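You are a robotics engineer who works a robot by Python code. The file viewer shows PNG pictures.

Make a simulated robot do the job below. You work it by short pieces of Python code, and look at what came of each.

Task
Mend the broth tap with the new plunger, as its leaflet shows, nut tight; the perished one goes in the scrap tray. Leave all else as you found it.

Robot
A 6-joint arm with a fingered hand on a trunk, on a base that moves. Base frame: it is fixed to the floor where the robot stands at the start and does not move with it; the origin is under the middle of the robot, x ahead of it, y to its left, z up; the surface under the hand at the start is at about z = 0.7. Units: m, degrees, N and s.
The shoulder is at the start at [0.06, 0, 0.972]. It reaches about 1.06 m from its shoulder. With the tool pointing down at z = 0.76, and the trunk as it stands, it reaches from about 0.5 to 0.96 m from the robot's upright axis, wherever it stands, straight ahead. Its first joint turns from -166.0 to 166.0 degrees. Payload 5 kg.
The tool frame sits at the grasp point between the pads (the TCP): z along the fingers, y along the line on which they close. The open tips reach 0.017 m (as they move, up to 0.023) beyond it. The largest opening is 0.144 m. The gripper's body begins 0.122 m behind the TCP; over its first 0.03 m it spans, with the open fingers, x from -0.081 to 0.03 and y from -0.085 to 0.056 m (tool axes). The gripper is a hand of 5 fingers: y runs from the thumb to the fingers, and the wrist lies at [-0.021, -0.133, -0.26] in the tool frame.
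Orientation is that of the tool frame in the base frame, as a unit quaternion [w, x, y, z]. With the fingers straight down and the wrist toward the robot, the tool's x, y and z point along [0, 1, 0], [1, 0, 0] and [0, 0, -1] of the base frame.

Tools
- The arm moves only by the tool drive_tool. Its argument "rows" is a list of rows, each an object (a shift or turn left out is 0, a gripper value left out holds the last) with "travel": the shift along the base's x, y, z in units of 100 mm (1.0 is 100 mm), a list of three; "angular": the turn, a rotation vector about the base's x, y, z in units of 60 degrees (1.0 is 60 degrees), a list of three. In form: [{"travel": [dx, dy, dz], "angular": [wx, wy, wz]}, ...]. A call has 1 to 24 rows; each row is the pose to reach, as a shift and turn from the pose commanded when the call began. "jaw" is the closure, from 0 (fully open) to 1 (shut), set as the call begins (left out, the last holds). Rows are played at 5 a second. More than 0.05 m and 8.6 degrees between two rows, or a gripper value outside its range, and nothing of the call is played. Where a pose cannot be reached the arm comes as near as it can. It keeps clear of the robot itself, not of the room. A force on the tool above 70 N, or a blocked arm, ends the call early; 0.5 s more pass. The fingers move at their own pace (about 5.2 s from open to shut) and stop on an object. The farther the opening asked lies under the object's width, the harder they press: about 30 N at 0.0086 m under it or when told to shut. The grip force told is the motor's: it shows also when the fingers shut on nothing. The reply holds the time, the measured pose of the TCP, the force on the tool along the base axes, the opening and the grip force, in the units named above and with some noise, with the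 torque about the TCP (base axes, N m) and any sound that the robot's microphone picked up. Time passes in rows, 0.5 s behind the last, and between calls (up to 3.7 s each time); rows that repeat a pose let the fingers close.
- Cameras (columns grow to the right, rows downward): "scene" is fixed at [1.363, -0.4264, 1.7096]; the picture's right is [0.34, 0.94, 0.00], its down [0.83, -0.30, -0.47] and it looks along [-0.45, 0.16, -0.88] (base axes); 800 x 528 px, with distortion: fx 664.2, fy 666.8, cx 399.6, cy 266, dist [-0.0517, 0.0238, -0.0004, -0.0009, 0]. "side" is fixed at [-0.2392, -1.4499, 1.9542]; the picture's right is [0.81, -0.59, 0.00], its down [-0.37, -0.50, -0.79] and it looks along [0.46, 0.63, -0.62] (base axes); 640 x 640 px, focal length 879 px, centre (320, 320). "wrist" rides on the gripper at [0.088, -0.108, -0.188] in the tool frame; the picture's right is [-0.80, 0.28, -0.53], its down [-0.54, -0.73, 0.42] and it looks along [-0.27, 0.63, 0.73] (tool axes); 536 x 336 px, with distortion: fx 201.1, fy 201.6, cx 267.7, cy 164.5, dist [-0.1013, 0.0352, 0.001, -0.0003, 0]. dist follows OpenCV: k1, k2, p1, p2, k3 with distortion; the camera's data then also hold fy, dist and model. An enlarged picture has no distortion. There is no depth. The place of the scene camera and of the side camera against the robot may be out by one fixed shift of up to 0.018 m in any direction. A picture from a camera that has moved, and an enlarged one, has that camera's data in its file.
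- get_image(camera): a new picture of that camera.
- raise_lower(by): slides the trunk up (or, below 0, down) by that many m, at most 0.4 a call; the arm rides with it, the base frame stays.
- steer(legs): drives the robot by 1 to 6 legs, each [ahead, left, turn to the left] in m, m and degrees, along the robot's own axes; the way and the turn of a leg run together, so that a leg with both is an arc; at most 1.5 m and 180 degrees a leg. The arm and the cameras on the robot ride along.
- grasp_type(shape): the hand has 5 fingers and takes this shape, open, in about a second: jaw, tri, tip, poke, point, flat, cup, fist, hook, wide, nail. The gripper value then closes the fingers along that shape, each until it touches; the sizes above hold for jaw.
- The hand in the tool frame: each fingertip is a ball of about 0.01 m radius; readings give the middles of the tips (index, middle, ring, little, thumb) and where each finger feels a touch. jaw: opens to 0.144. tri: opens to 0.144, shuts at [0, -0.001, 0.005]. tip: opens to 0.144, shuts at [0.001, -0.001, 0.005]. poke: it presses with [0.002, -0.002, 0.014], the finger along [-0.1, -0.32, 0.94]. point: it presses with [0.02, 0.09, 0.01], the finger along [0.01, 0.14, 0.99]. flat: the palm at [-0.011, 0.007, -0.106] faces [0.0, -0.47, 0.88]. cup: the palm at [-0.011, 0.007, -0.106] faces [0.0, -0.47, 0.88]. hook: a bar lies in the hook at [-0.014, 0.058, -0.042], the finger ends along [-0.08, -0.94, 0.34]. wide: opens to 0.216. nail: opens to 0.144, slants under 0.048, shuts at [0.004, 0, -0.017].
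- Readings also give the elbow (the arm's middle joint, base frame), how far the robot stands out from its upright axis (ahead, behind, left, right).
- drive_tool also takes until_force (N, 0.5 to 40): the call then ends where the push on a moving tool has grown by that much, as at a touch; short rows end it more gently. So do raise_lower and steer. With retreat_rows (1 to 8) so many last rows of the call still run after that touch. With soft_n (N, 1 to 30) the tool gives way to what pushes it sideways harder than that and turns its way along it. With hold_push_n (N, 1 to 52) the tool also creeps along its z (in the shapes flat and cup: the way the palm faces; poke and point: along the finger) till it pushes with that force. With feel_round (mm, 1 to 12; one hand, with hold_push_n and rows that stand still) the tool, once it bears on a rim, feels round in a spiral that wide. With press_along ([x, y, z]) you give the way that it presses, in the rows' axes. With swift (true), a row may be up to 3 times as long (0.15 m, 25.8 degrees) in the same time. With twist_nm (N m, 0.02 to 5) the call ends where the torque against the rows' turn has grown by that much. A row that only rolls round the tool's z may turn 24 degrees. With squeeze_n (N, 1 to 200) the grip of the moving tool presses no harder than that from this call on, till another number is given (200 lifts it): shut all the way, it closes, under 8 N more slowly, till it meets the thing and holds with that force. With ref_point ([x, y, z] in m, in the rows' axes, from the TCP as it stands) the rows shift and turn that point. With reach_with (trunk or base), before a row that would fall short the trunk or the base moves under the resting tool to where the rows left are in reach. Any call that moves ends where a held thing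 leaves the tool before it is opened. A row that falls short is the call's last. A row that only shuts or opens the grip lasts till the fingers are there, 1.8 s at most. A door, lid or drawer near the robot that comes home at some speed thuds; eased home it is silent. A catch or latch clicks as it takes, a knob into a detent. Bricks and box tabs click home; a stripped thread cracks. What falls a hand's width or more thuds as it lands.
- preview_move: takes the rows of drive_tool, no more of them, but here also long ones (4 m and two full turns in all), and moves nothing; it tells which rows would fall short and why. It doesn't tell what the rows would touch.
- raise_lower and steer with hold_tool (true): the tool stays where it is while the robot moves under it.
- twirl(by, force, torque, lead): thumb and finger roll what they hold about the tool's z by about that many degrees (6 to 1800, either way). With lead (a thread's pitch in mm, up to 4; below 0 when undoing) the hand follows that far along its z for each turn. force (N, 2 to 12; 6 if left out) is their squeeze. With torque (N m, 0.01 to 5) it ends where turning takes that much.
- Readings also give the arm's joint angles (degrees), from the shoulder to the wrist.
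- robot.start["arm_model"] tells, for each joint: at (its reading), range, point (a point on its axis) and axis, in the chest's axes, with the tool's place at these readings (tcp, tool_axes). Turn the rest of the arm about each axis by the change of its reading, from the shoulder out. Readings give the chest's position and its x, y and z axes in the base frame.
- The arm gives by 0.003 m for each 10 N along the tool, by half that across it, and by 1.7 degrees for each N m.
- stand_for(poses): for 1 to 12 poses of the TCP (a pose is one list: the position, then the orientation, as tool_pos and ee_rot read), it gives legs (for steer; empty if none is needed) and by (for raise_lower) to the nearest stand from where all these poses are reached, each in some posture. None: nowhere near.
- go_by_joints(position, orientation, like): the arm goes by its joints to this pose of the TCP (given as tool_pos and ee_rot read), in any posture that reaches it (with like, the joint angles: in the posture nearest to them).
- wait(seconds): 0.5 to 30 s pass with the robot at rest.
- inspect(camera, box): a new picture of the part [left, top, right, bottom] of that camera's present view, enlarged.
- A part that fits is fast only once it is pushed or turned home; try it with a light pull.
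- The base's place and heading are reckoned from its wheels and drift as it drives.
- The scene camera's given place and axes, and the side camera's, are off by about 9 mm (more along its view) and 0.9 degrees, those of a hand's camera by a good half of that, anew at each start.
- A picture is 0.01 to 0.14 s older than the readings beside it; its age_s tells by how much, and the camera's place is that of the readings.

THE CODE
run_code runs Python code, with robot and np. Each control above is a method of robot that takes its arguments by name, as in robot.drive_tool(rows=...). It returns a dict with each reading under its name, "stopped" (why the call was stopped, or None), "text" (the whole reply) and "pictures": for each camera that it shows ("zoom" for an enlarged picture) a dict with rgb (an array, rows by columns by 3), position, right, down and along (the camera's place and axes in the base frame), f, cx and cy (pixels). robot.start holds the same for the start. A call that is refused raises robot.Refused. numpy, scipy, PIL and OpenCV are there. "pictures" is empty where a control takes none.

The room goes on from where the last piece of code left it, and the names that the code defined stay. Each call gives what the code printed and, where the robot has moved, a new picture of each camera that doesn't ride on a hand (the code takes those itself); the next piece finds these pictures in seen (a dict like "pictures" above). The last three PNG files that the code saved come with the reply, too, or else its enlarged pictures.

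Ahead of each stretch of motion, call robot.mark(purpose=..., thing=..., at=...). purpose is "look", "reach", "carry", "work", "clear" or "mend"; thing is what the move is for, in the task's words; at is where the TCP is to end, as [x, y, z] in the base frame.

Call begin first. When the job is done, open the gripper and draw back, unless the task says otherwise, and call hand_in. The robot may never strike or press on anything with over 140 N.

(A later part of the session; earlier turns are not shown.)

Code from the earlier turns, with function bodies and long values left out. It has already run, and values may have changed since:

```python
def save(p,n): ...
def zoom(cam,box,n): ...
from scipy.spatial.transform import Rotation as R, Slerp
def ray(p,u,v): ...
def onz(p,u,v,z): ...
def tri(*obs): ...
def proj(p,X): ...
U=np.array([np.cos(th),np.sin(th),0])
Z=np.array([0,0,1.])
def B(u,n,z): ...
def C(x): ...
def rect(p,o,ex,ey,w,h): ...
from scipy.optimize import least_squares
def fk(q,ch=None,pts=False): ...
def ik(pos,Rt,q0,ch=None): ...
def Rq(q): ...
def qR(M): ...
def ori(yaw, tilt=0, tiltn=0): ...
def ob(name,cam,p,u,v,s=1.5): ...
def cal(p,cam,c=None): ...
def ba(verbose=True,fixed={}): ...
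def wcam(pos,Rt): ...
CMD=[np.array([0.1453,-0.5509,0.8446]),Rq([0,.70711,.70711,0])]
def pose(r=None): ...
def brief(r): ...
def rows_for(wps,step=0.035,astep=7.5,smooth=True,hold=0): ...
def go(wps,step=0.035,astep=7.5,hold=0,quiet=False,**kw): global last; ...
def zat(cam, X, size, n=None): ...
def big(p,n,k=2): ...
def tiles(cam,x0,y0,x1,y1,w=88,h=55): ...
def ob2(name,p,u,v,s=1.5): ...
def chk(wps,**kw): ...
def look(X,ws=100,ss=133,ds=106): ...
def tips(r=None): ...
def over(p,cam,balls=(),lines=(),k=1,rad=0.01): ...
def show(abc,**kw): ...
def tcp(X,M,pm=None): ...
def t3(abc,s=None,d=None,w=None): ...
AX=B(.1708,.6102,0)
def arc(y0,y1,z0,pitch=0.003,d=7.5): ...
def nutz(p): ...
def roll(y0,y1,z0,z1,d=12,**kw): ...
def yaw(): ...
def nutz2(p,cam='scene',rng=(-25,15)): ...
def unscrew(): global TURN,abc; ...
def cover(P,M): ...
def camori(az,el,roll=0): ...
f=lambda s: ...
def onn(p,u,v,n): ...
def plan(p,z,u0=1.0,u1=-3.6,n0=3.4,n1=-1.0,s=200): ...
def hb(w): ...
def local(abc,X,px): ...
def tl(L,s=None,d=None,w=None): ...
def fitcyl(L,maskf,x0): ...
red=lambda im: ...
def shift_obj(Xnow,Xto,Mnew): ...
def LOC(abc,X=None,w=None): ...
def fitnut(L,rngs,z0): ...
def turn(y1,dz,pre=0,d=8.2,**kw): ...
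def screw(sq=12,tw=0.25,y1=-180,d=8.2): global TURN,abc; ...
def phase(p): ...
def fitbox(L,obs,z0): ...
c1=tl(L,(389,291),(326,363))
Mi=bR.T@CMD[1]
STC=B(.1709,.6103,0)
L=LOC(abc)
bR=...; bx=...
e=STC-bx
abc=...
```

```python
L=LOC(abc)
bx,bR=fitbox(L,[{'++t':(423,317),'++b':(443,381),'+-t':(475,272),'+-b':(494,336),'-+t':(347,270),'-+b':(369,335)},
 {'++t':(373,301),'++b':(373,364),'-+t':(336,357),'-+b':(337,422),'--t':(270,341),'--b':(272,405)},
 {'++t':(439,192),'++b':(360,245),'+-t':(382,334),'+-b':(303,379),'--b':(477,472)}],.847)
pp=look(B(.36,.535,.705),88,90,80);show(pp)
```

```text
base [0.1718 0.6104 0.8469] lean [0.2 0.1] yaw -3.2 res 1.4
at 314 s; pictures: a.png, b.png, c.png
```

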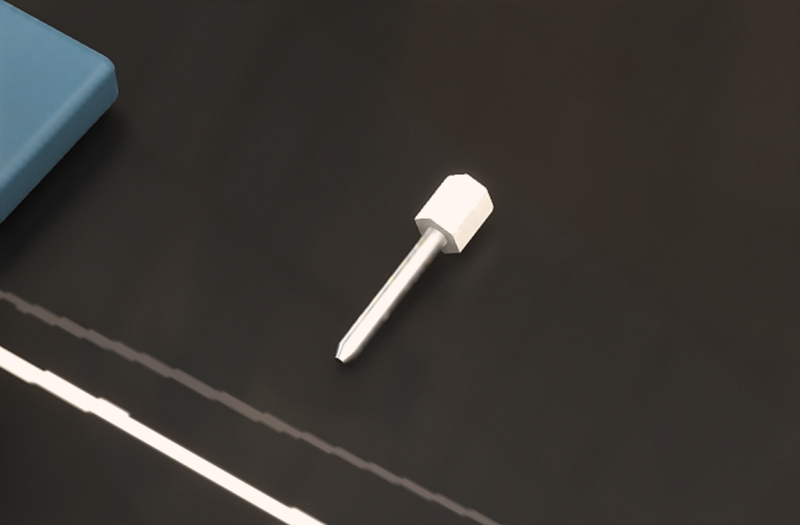

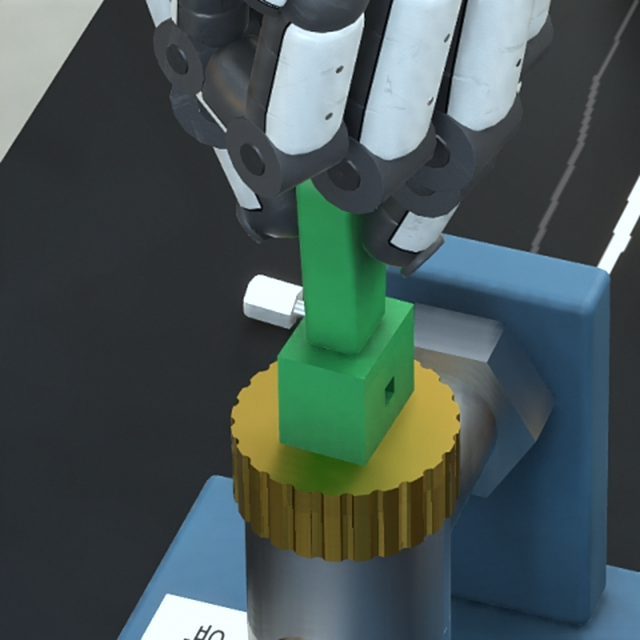

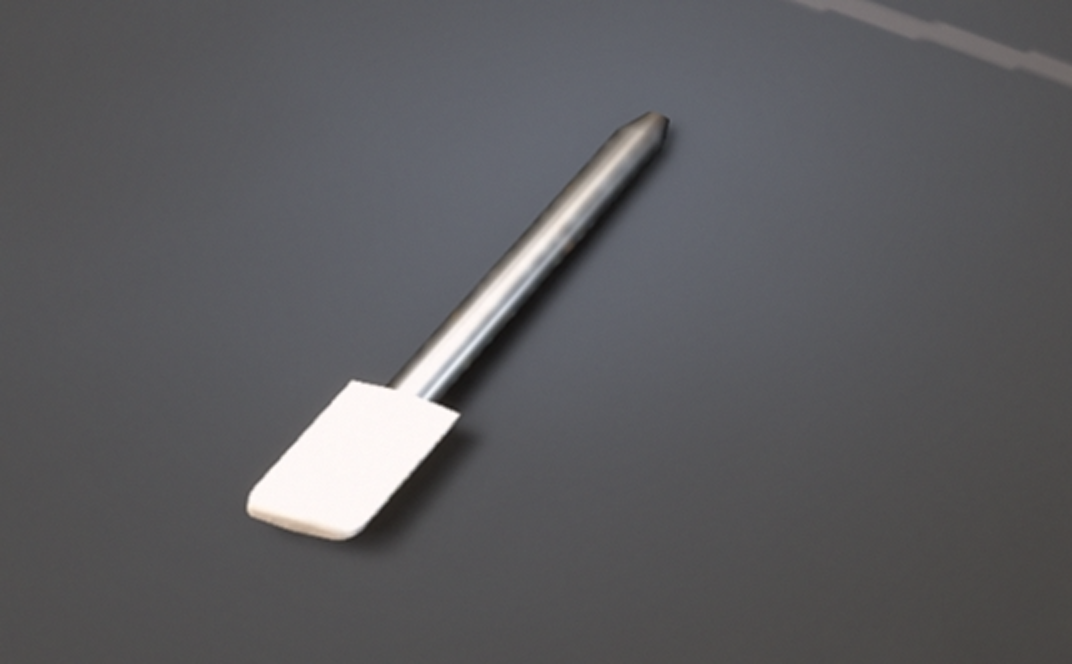

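```python
Lp=LOC(pp)
pt=tl(Lp,(340,359),None,(660,115));ph=tl(Lp,(437,236),(298,306),(407,397));pe=tl(Lp,(471,190),(249,297),(300,520))
d=C(pt-pe);print(d,'yaw',np.degrees(np.arctan2(d[0],d[1])),'pitch',np.degrees(d[2]/.05))
robot.mark(purpose='clear',thing='lever of the broth tap',at=B(.24,.585,.96).tolist())
go([(CMD[0],None)],jaw=0.76,quiet=True)
go([(CMD[0]+Z*0.04+U*0.005,None,0.018),(B(.25,.58,.96),ori(-120))])
last=robot.grasp_type(shape='nail');print(last['text'])
LV=look(AX+Z*.865,90,100,90);show(LV)
```

```text
[0.3608 0.5617 0.7018] [0.0001, 0.0001]
[0.361  0.5259 0.7066] [0.0004, 0.0007, 0.0009]
[0.3603 0.512  0.707 ] [0.0004, 0.0004, 0.0005]
[ 0.0005  0.0497 -0.0052] yaw 0.563147429985781 pitch -5.906443279232061
t 317.9 unz [0.2497 0.5797 0.9598] cmd [0.25 0.58 0.96] F [ 0.3 -0.   0.5] T [ 0.03 -0.03  0.  ] w 0.0339 g 0.0 stop None
  idx [-0.0003  0.0281  0.0058] thb [-0.0001 -0.0284  0.0046] -> [0.2352 0.6038 0.9541] [0.264  0.5552 0.9551] q [24.1, 7.5, 0.0, 101.8, -57.1, 67.0, 60.7] rot err [-0.3  0.3 -0.5]
   ["joints allow a turn about the tool's z of: [90.0, -160.0]"]
t: 318.8
tool_pos: [0.5381, -0.3298, 0.9599]
ee_rot: [0.001, 0.999, 0.041, 0.004]
contact_force: [1.0, -0.3, -0.2]
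torque: [0.02, 0.0, 0.0]
width: 0.135
grip_force: 0.1
shape: nail
fingertips: [[0.0009, 0.0804, 0.0044], [-0.0126, -0.0064, -0.067], [-0.0349, -0.0097, -0.0776], [-0.0504, -0.011, -0.0877], [-0.0002, -0.0816, 0.0027]]
joint angles: [24.1, 7.4, 0.0, 101.8, -57.1, 67.0, 60.7]
elbow: [0.1367, -0.037, 1.3155]
trunk travel left (down, up): [-0.381, 0.209]
robot x, y, heading: [-0.0003, 0.0007, 0.2]
stands out: [0.63, 0.319, 0.319, 0.422]
chest position: [0.0003, 0.0003, 0.9712]
chest axes: [[1.0, 0.0, -0.0008], [0.0, 1.0, 0.0003], [0.0008, -0.0003, 1.0]]
at 320 s; pictures: scene, side, a.png, b.png, c.png
```

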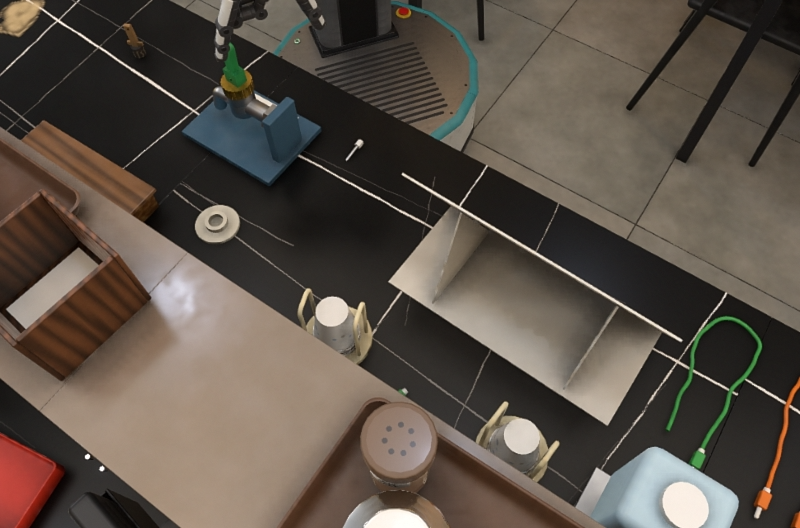

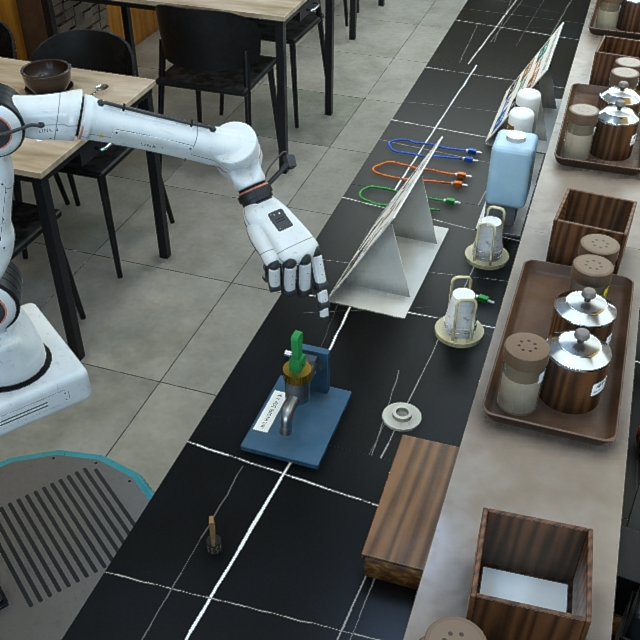

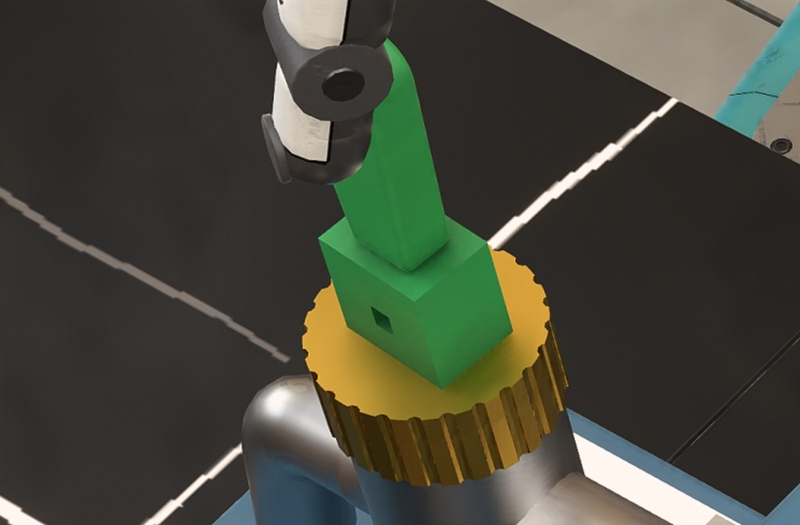

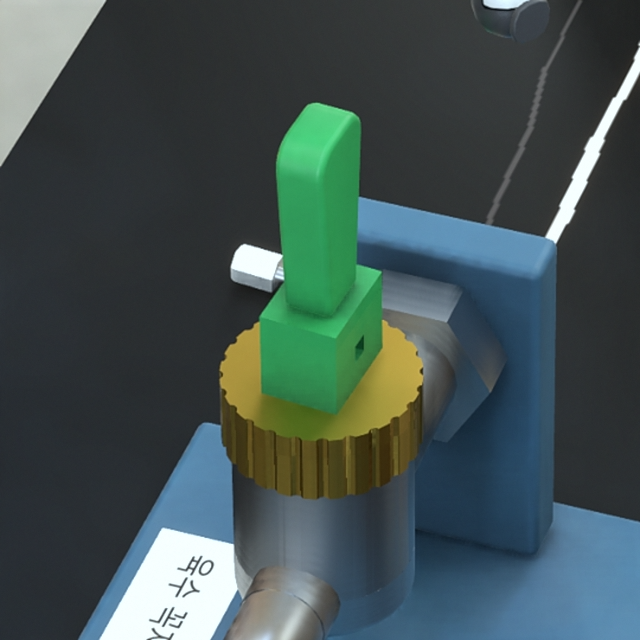

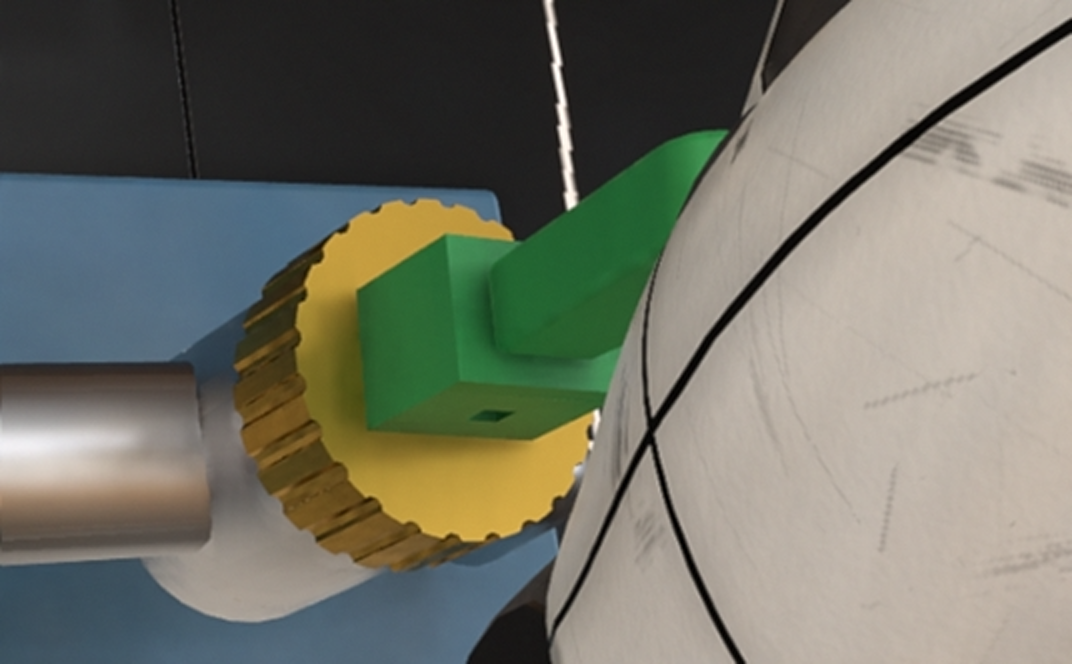

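```python
L=LOC(LV)
bx,bR=fitbox(L,[{'++t':(416,302),'++b':(443,389),'+-t':(486,241),'+-b':(513,330),'-+t':(317,237),'-+b':(347,324)},
 {'++t':(382,271),'++b':(382,344),'-+t':(335,336),'-+b':(335,414),'--t':(258,315),'--b':(261,391)},
 {'++t':(446,234),'++b':(357,292),'+-t':(461,381),'+-b':(368,431),'--b':(531,440)}],.847)
HF=tl(L,(381,320),(360,348));print('far hole in lever frame',C(bR.T@(HF-bx)))
Mq=ori(-182);P=B(.3606,.5150,.722)
robot.mark(purpose='reach',thing='pin of the broth tap',at=B(.3606,.515,.70).tolist())
go([(B(.33,.535,.88),ori(-160)),(P+Z*0.07,Mq,0.018),(P+Z*0.012,Mq,0.008)],step=0.02,jaw=0.84,hold=1)
abc=look(B(.36,.525,.72),100,110,100);show(abc,balls=tips()[[0,4]]);print(last['fingertips'])
```

```text
base [0.1717 0.6099 0.8467] lean [-0.1  0.1] yaw -4.8 res 2.1
[0.1705 0.6213 0.8579] [0.0001, 0.0001]
far hole in lever frame [-0.0002  0.0114  0.0112]
t 324.3 unz [0.3615 0.5148 0.7332] cmd [0.3606 0.515  0.734 ] F [0.5 0.6 0.7] T [-0.05 -0.02 -0.01] w 0.0225 g 0.1 stop None
  idx [ 0.0027  0.0226 -0.0151] thb [ 0.0031 -0.0227 -0.0182] -> [0.3389 0.5167 0.7484] [0.3842 0.5188 0.7513] q [10.9, 45.7, 0.0, 78.4, -56.8, 102.4, 112.9] rot err [ 0.1 -0.2 -0.2]
   ["joints allow a turn about the tool's z of: [90.0, -120.0]"]
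[[0.0027, 0.0226, -0.0151], [-0.0121, -0.005, -0.0664], [-0.0349, -0.0097, -0.0776], [-0.0524, -0.0119, -0.0868], [0.0031, -0.0227, -0.0182]]
at 324 s; pictures: scene, side, a.png, b.png, c.png
```

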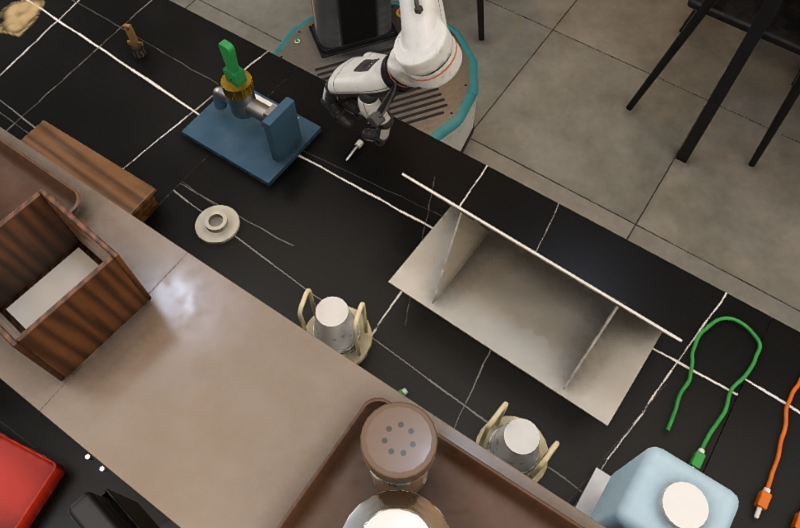

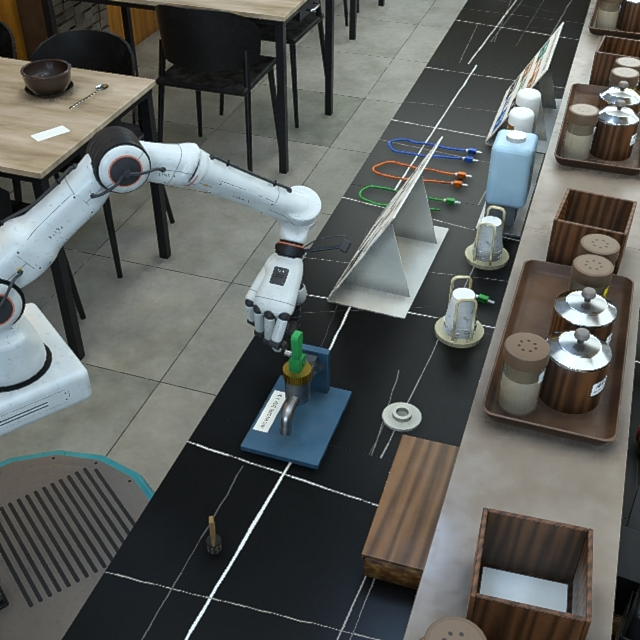

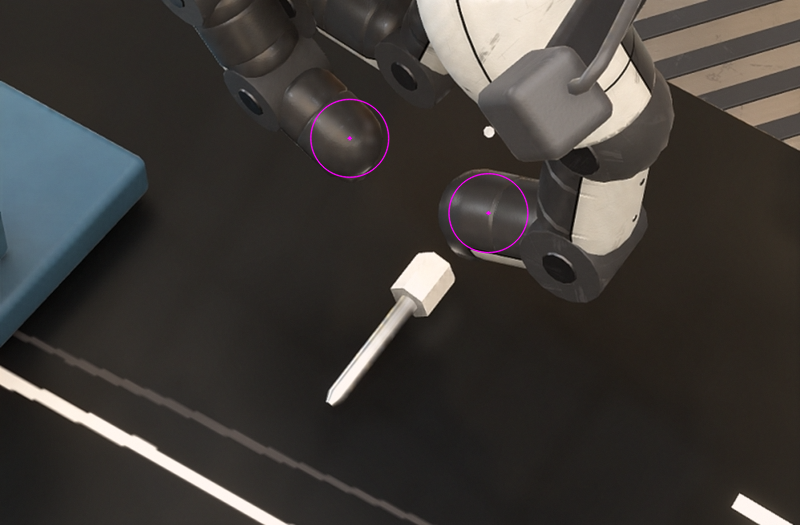

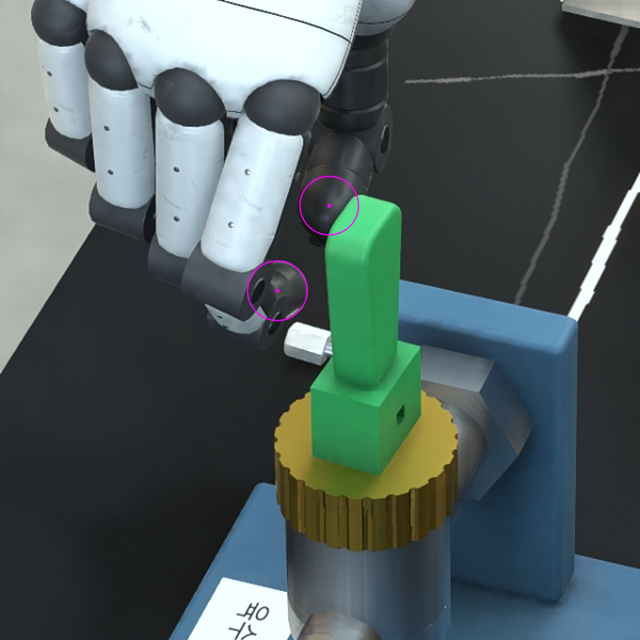

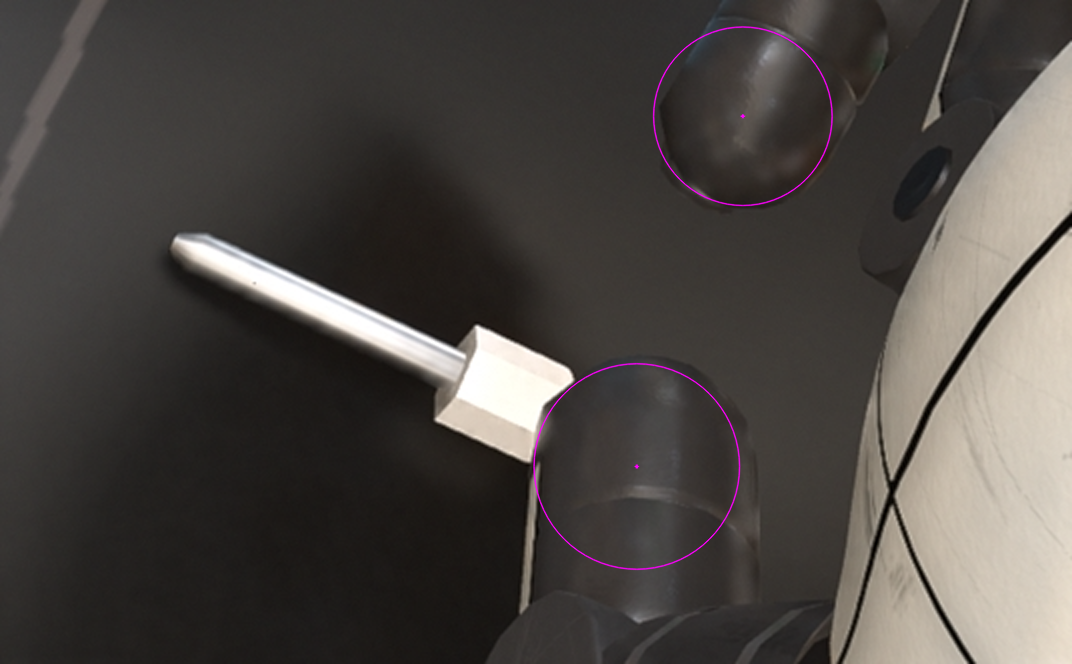

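```python
Mq=ori(-180.5);P=CMD[0]+B(-.0006,.0003,0)
go([(P-Z*0.028,Mq,0.005),(P-Z*0.046,Mq,0.002)],until_force=3)
abc=look(B(.36,.525,.71),100,110,100);show(abc,balls=tips()[[0,4]]);print(last['fingertips'])
```

```text
t 327.5 unz [0.3592 0.5147 0.6943] cmd [0.3592 0.5147 0.6943] F [-0.7 -0.6  0.4] T [ 0.01 -0.05  0.01] w 0.0241 g 0.1 stop stopped in row 13: the force on the tool changed by as much as was asked; the commanded pose now lies on the row's line, as far along as the tool got
  idx [ 0.0045  0.0224 -0.0161] thb [ 0.0031 -0.0227 -0.0182] -> [0.3367 0.5188 0.7104] [0.3819 0.5179 0.7125] q [10.7, 48.3, 0.0, 79.9, -55.2, 96.6, 116.5] rot err [0. 0. 0.]
   ["joints allow a turn about the tool's z of: [90.0, -110.0]", "stopped in row 13: the force on the tool changed by as much as was asked; the commanded pose now lies on the row's line, as far along as the tool got"]
[[0.0045, 0.0224, -0.0161], [-0.0121, -0.005, -0.0664], [-0.0349, -0.0097, -0.0776], [-0.0524, -0.0119, -0.0868], [0.0031, -0.0227, -0.0182]]
at 327 s; pictures: scene, side, a.png, b.png, c.png
```

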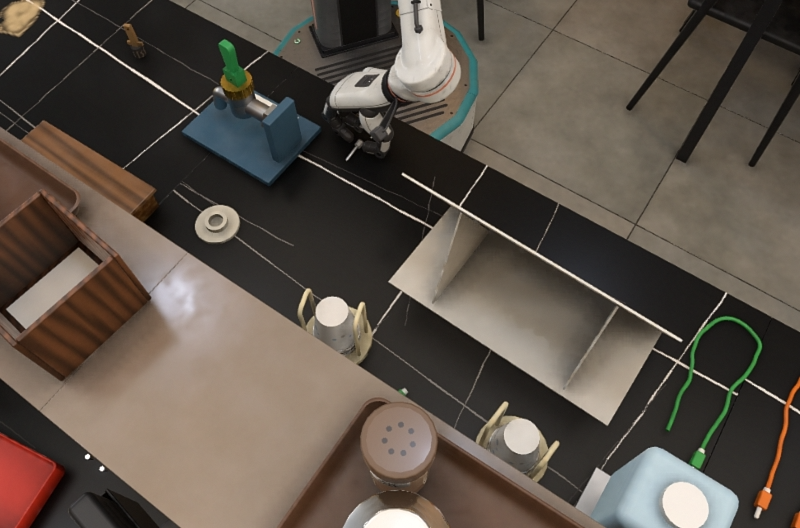

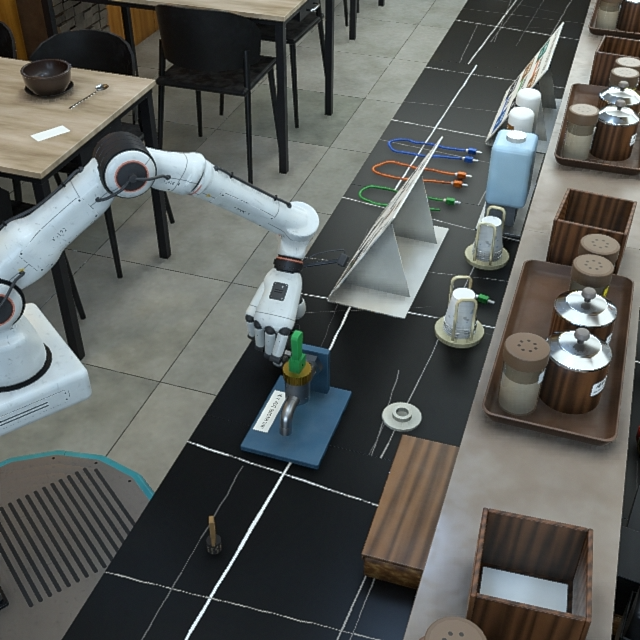

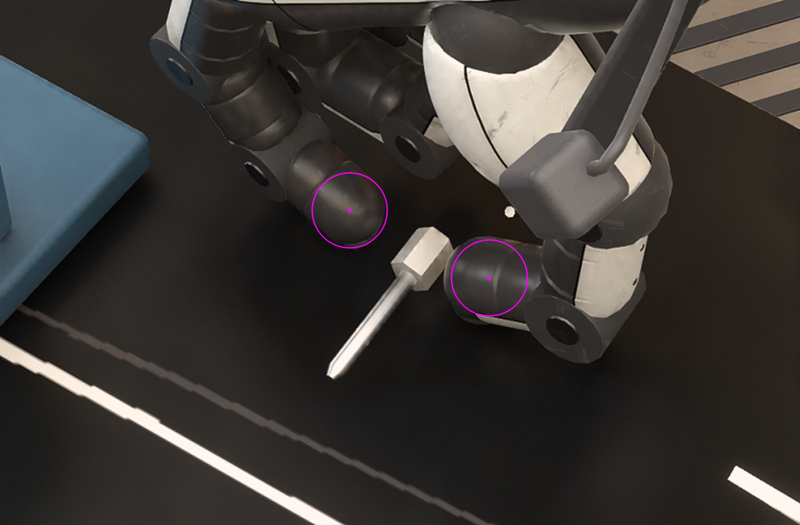

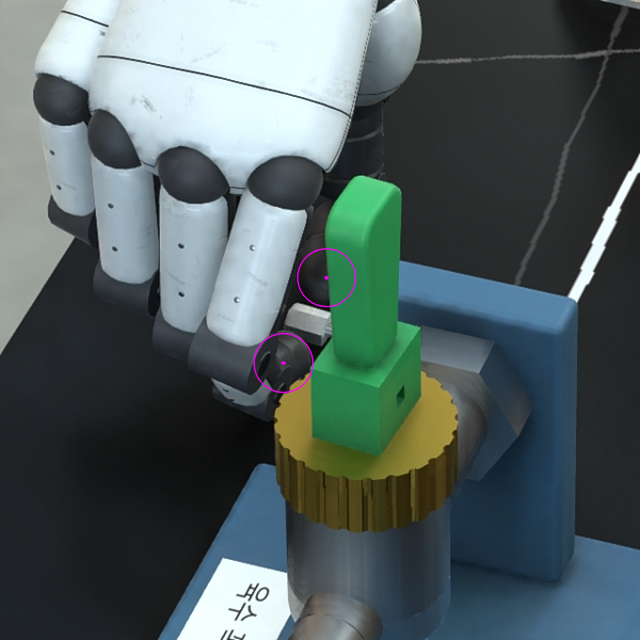

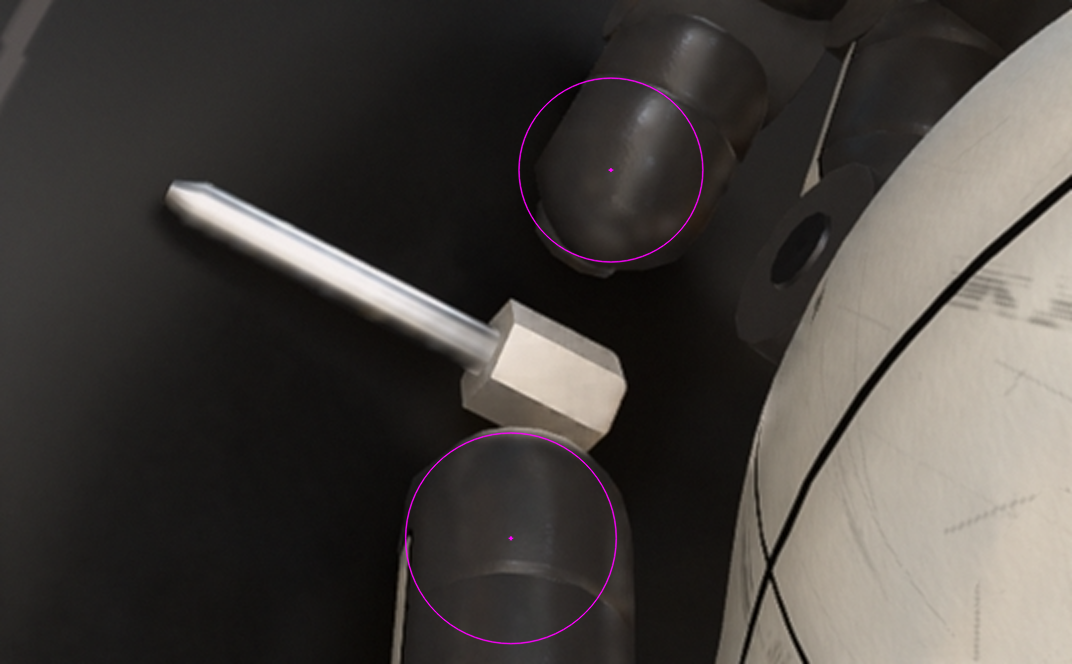

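```python
go([(CMD[0],None)],jaw=1,squeeze_n=5,hold_push_n=3,hold=9)
robot.mark(purpose='carry',thing='pin of the broth tap',at=B(.175,.545,.846).tolist())
go([(CMD[0]+Z*0.032,None)],step=0.008)
abc=look(B(.36,.53,.742),100,110,100);show(abc,balls=tips()[[0,4]]);print(last['fingertips'])
```

```text
t 330.4 unz [0.3594 0.5148 0.6942] cmd [0.3594 0.5148 0.6942] F [-0.5  0.6  2.1] T [ 0.01 -0.    0.03] w 0.0051 g 4.8 stop None
  idx [ 0.0047  0.0113 -0.0167] thb [ 0.003  -0.0166 -0.0174] -> [0.348  0.5192 0.7109] [0.3759 0.5179 0.7116] q [10.7, 48.3, 0.0, 79.9, -55.2, 96.5, 116.6] rot err [0. 0. 0.]
   ['mean force: [-0.29, -0.36, 2.46]', 'touch: [[0.0075, 0.0041, -0.0108], -, -, -, [0.0043, -0.0068, -0.0152]]', "joints allow a turn about the tool's z of: [90.0, -110.0]"]
t 331.6 unz [0.3603 0.5142 0.7251] cmd [0.3594 0.5148 0.7262] F [ 0.3 -0.5 -1. ] T [-0.   -0.01  0.  ] w 0.0045 g 4.9 stop None
  idx [ 0.0046  0.0115 -0.0145] thb [ 0.0038 -0.015  -0.0183] -> [0.3487 0.5185 0.7396] [0.3752 0.5181 0.7435] q [10.8, 45.5, 0.0, 79.9, -56.4, 99.8, 113.9] rot err [-0.   0.2  0. ]
   ['touch: [[0.004, 0.0037, -0.0127], -, -, -, [0.0042, -0.0064, -0.015]]', "joints allow a turn about the tool's z of: [90.0, -340.0]"]
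[[0.0046, 0.0115, -0.0145], [-0.0119, -0.0035, -0.0806], [-0.0364, -0.0082, -0.0905], [-0.0515, -0.0076, -0.0981], [0.0038, -0.015, -0.0183]]
at 332 s; pictures: scene, side, a.png, b.png, c.png
```

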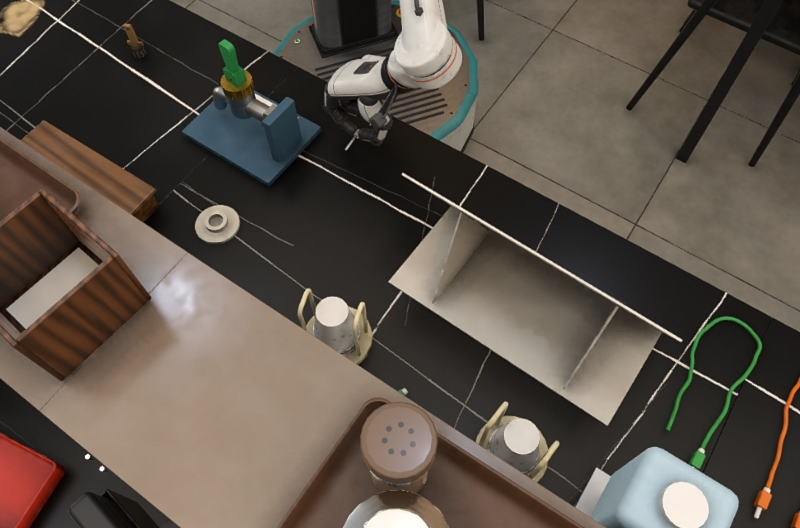

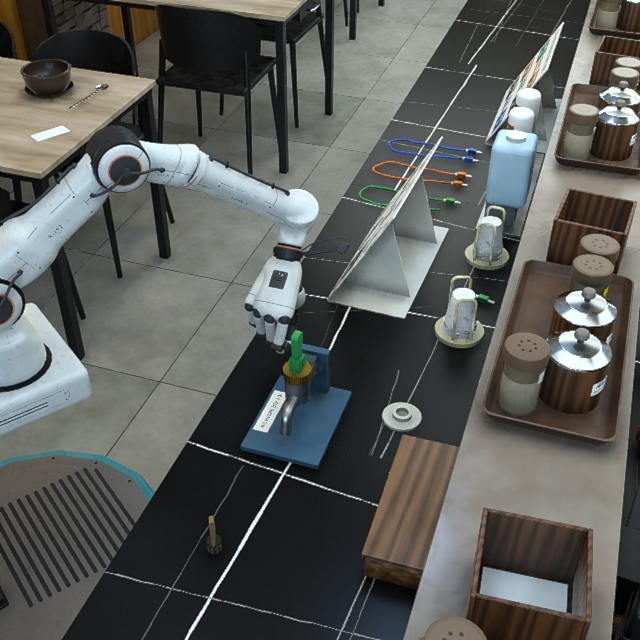

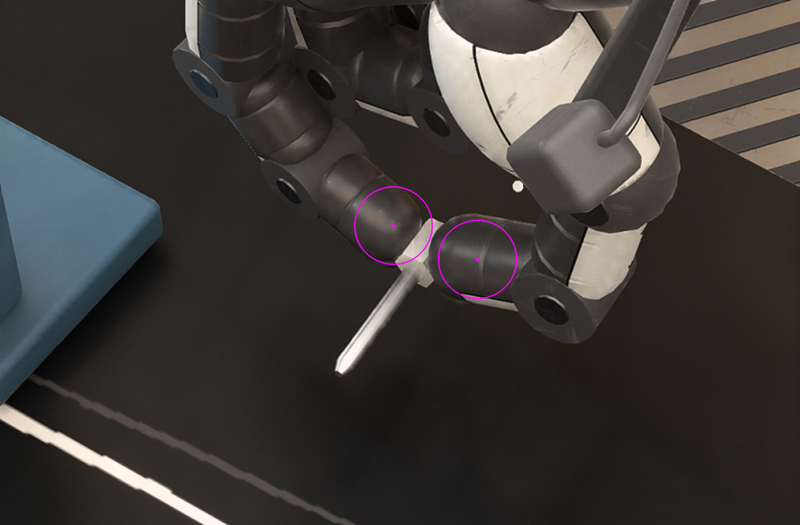

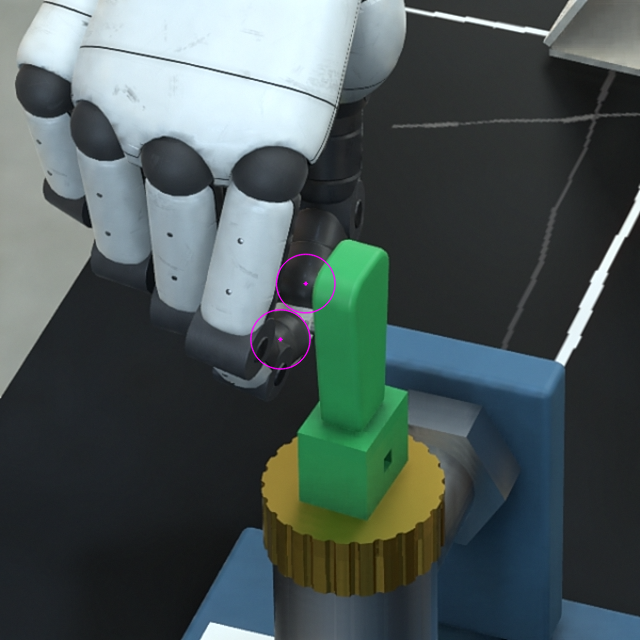

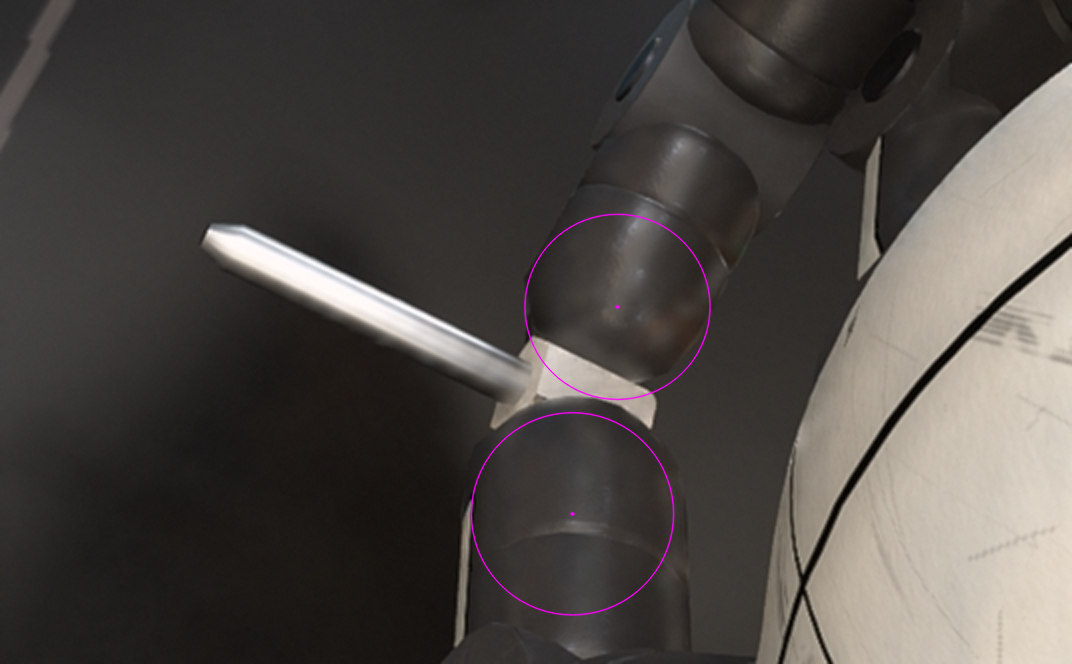

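```python
Lp=LOC(abc)
pt=tl(Lp,(340,372),None,(207,237));ph=tl(Lp,(413,267),None,(516,381))
def pinang(pt,ph): d=C(pt-ph);print('len',np.linalg.norm(d).round(4),'yaw',np.degrees(np.arctan2(d[0],d[1])).round(1),'pitch',np.degrees(np.arcsin(d[2]/np.linalg.norm(d))).round(1))
pinang(pt,ph)
HD=B(np.sin(np.radians(-4)),np.cos(np.radians(4)),0);HN=bx+bR@B(-.0001,-.011,.0112);print(C(HN))
def align(a,b):
    a=a/np.linalg.norm(a);v=np.cross(a,b);return R.from_rotvec(v/np.linalg.norm(v)*np.arcsin(np.linalg.norm(v))).as_matrix()
Mi=align(pt-ph,HD)@CMD[1];P=shift_obj(pt,HN-HD*0.008,Mi);print(C(P),C(Mi[:,2]))
robot.mark(purpose='carry',thing='pin of the broth tap',at=P.tolist())
go([(B(.34,.50,.79),None),(B(.27,.495,.84),Mi),(P-HD*0.03+U*0.015,Mi),(P-HD*0.012,Mi,0.012),(P,Mi,0.006)],step=0.025,hold=1)
abc=look(HN-HD*0.02,90,100,90);show(abc,lines=[[HN-HD*0.06,HN+HD*0.022]])
```

```text
[0.3621 0.5607 0.7322] [0.0004, 0.0004]
[0.3593 0.5245 0.7345] [0.0007, 0.0007]
len 0.0364 yaw 4.5 pitch -3.6
[0.1725 0.599  0.858 ]
[0.177  0.5456 0.8491] [-0.009   0.0687 -0.9976]
t 334.8 unz [0.1771 0.5458 0.8479] cmd [0.177  0.5456 0.8491] F [-0.  -0.1  0. ] T [ 0.01 -0.   -0.04] w 0.0053 g 4.9 stop None
  idx [ 0.0053  0.0106 -0.016 ] thb [ 0.0038 -0.0161 -0.0178] -> [0.166  0.5483 0.8643] [0.1926 0.551  0.8659] q [26.5, 25.2, 0.0, 94.6, -62.0, 100.6, 107.8] rot err [ 0.2 -0.3 -0. ]
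   ['touch: [[0.0015, 0.0028, -0.0101], -, -, -, [0.0023, -0.0069, -0.0107]]', "joints allow a turn about the tool's z of: [100.0, -100.0]"]
at 335 s; pictures: scene, side, a.png, b.png, c.png
```

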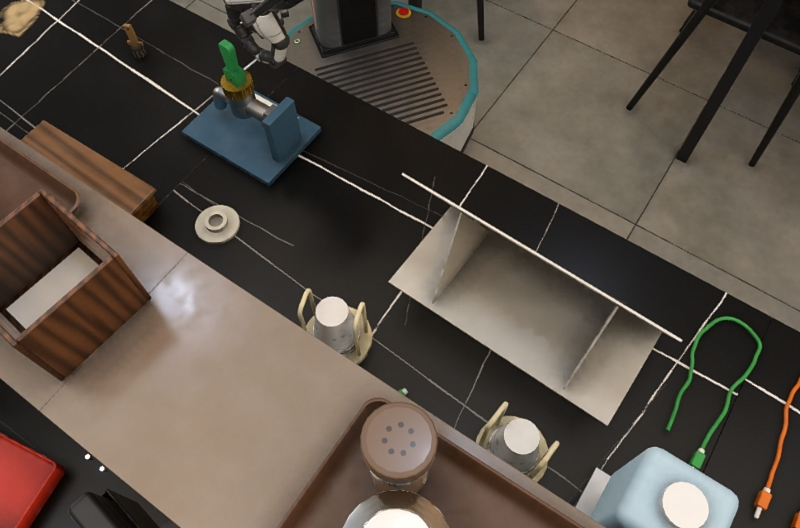

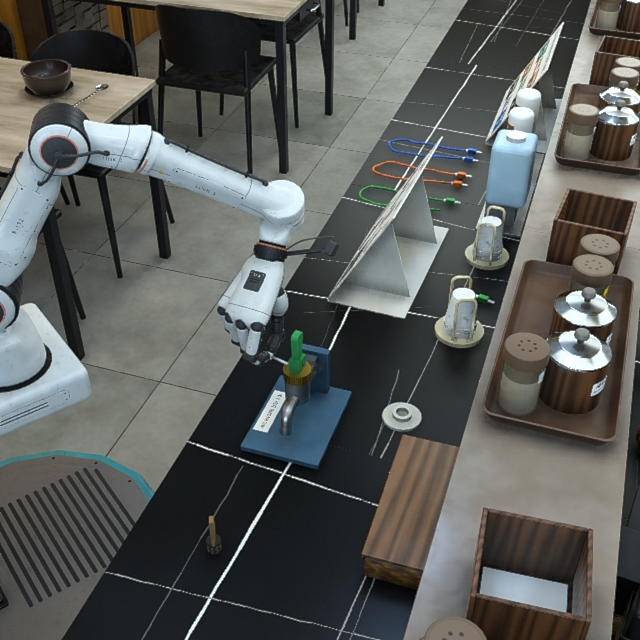

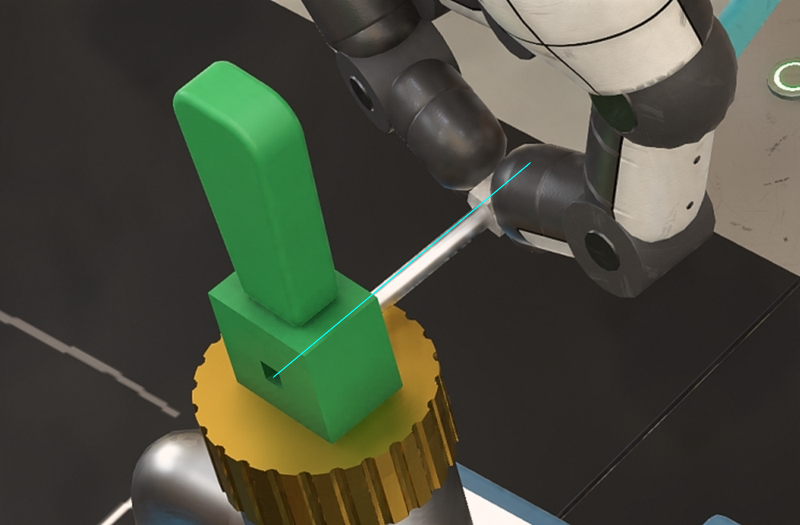

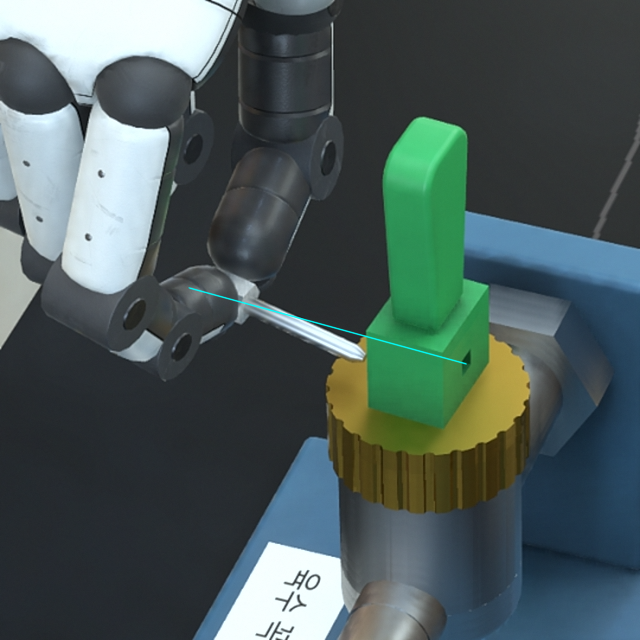

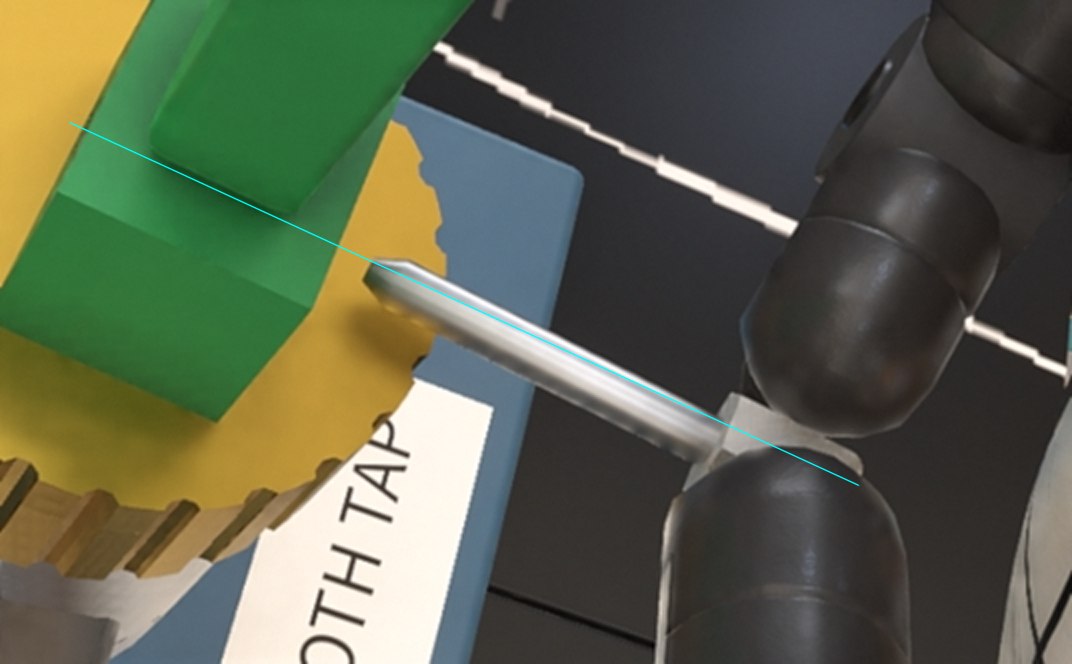

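```python
L=LOC(abc,bx+bR@B(.015,-.011,.0262),(310,308))
L=LOC(abc,bx+bR@B(.015,-.011,0),(217,423))
pt=tl(L,None,(366,355),(371,274));ph=tl(L,(484,214),(246,303),(710,438));pinang(pt,ph)
print('tip off',C(pt-(HN+HD*((pt-HN)@HD))),'head off',C(ph-(HN+HD*((ph-HN)@HD))))
print(proj(L[0],[pt,pt*.85+ph*.15]))
z_=zat('side',ph,60,'a.png');z_=zat('scene',ph,70,'b.png')
```

```text
wrist shift [-0.2  1.5 -0.2]
wrist shift [-0.4  1.6 -0.1]
[0.1708 0.5921 0.8523] [0.0004, 0.0004]
[0.1765 0.5561 0.8559] [0.0004, 0.0002, 0.0004]
len 0.0366 yaw -8.9 pitch -5.7
tip off [-0.0021 -0.0001 -0.0057] head off [ 0.001   0.0001 -0.002 ]
[[363.1231 312.6047]
 [381.1985 297.491 ]]
at 335 s; pictures: a.png, b.png
```

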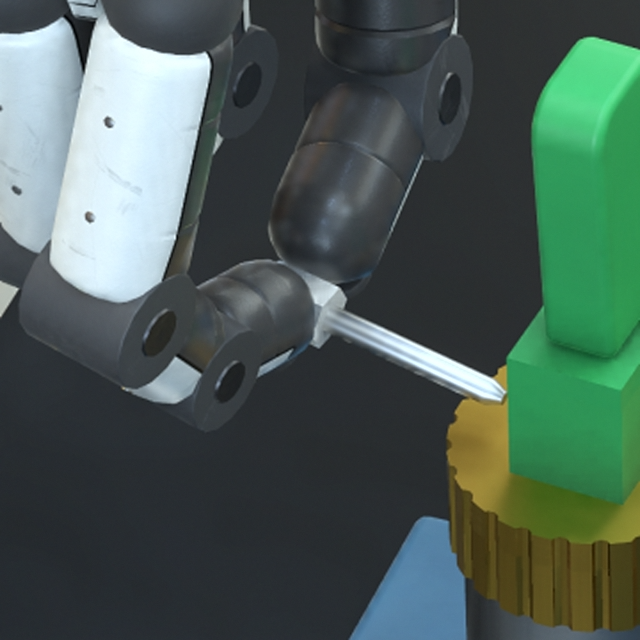

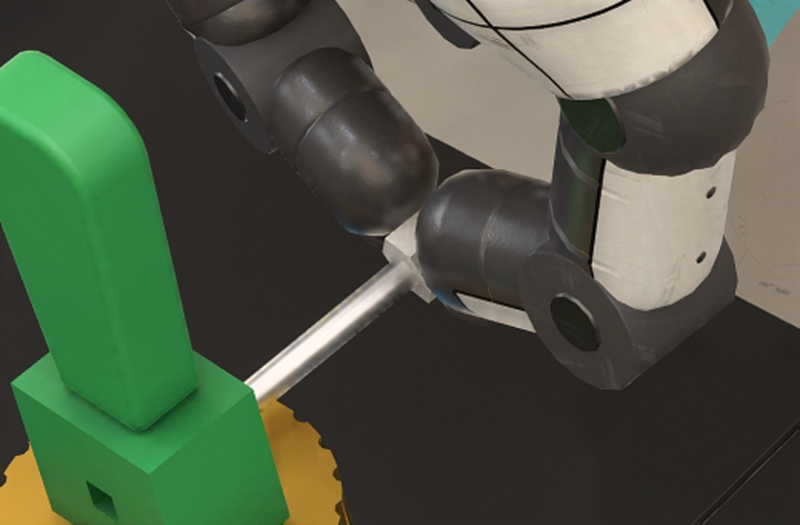

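```python
Mi=align(pt-ph,HD)@CMD[1];P=shift_obj(pt,HN-HD*0.0045,Mi);print(C(P),C(Mi[:,2]))
go([(P,Mi)],step=0.003,astep=2.5,hold=1)
abc=look(HN-HD*0.02,90,100,90);show(abc,lines=[[HN-HD*0.06,HN+HD*0.022]])
```

```text
[0.1749 0.5482 0.8501] [-0.0058  0.1677 -0.9858]
t 335.9 unz [0.1758 0.5482 0.8486] cmd [0.1749 0.5482 0.8501] F [-0.4 -0.3 -0.3] T [-0.02 -0.01  0.  ] w 0.0053 g 5.1 stop None
  idx [ 0.0053  0.0106 -0.016 ] thb [ 0.0038 -0.0161 -0.0178] -> [0.1649 0.55   0.8652] [0.1916 0.5503 0.8669] q [25.1, 20.8, 0.0, 101.4, -62.9, 91.7, 114.4] rot err [ 0.4  0.  -0.2]
   ['touch: [[0.0014, 0.0031, -0.0101], -, -, -, [0.002, -0.0072, -0.0104]]', "joints allow a turn about the tool's z of: [100.0, -100.0]"]
at 336 s; pictures: scene, side, a.png, b.png, c.png
```

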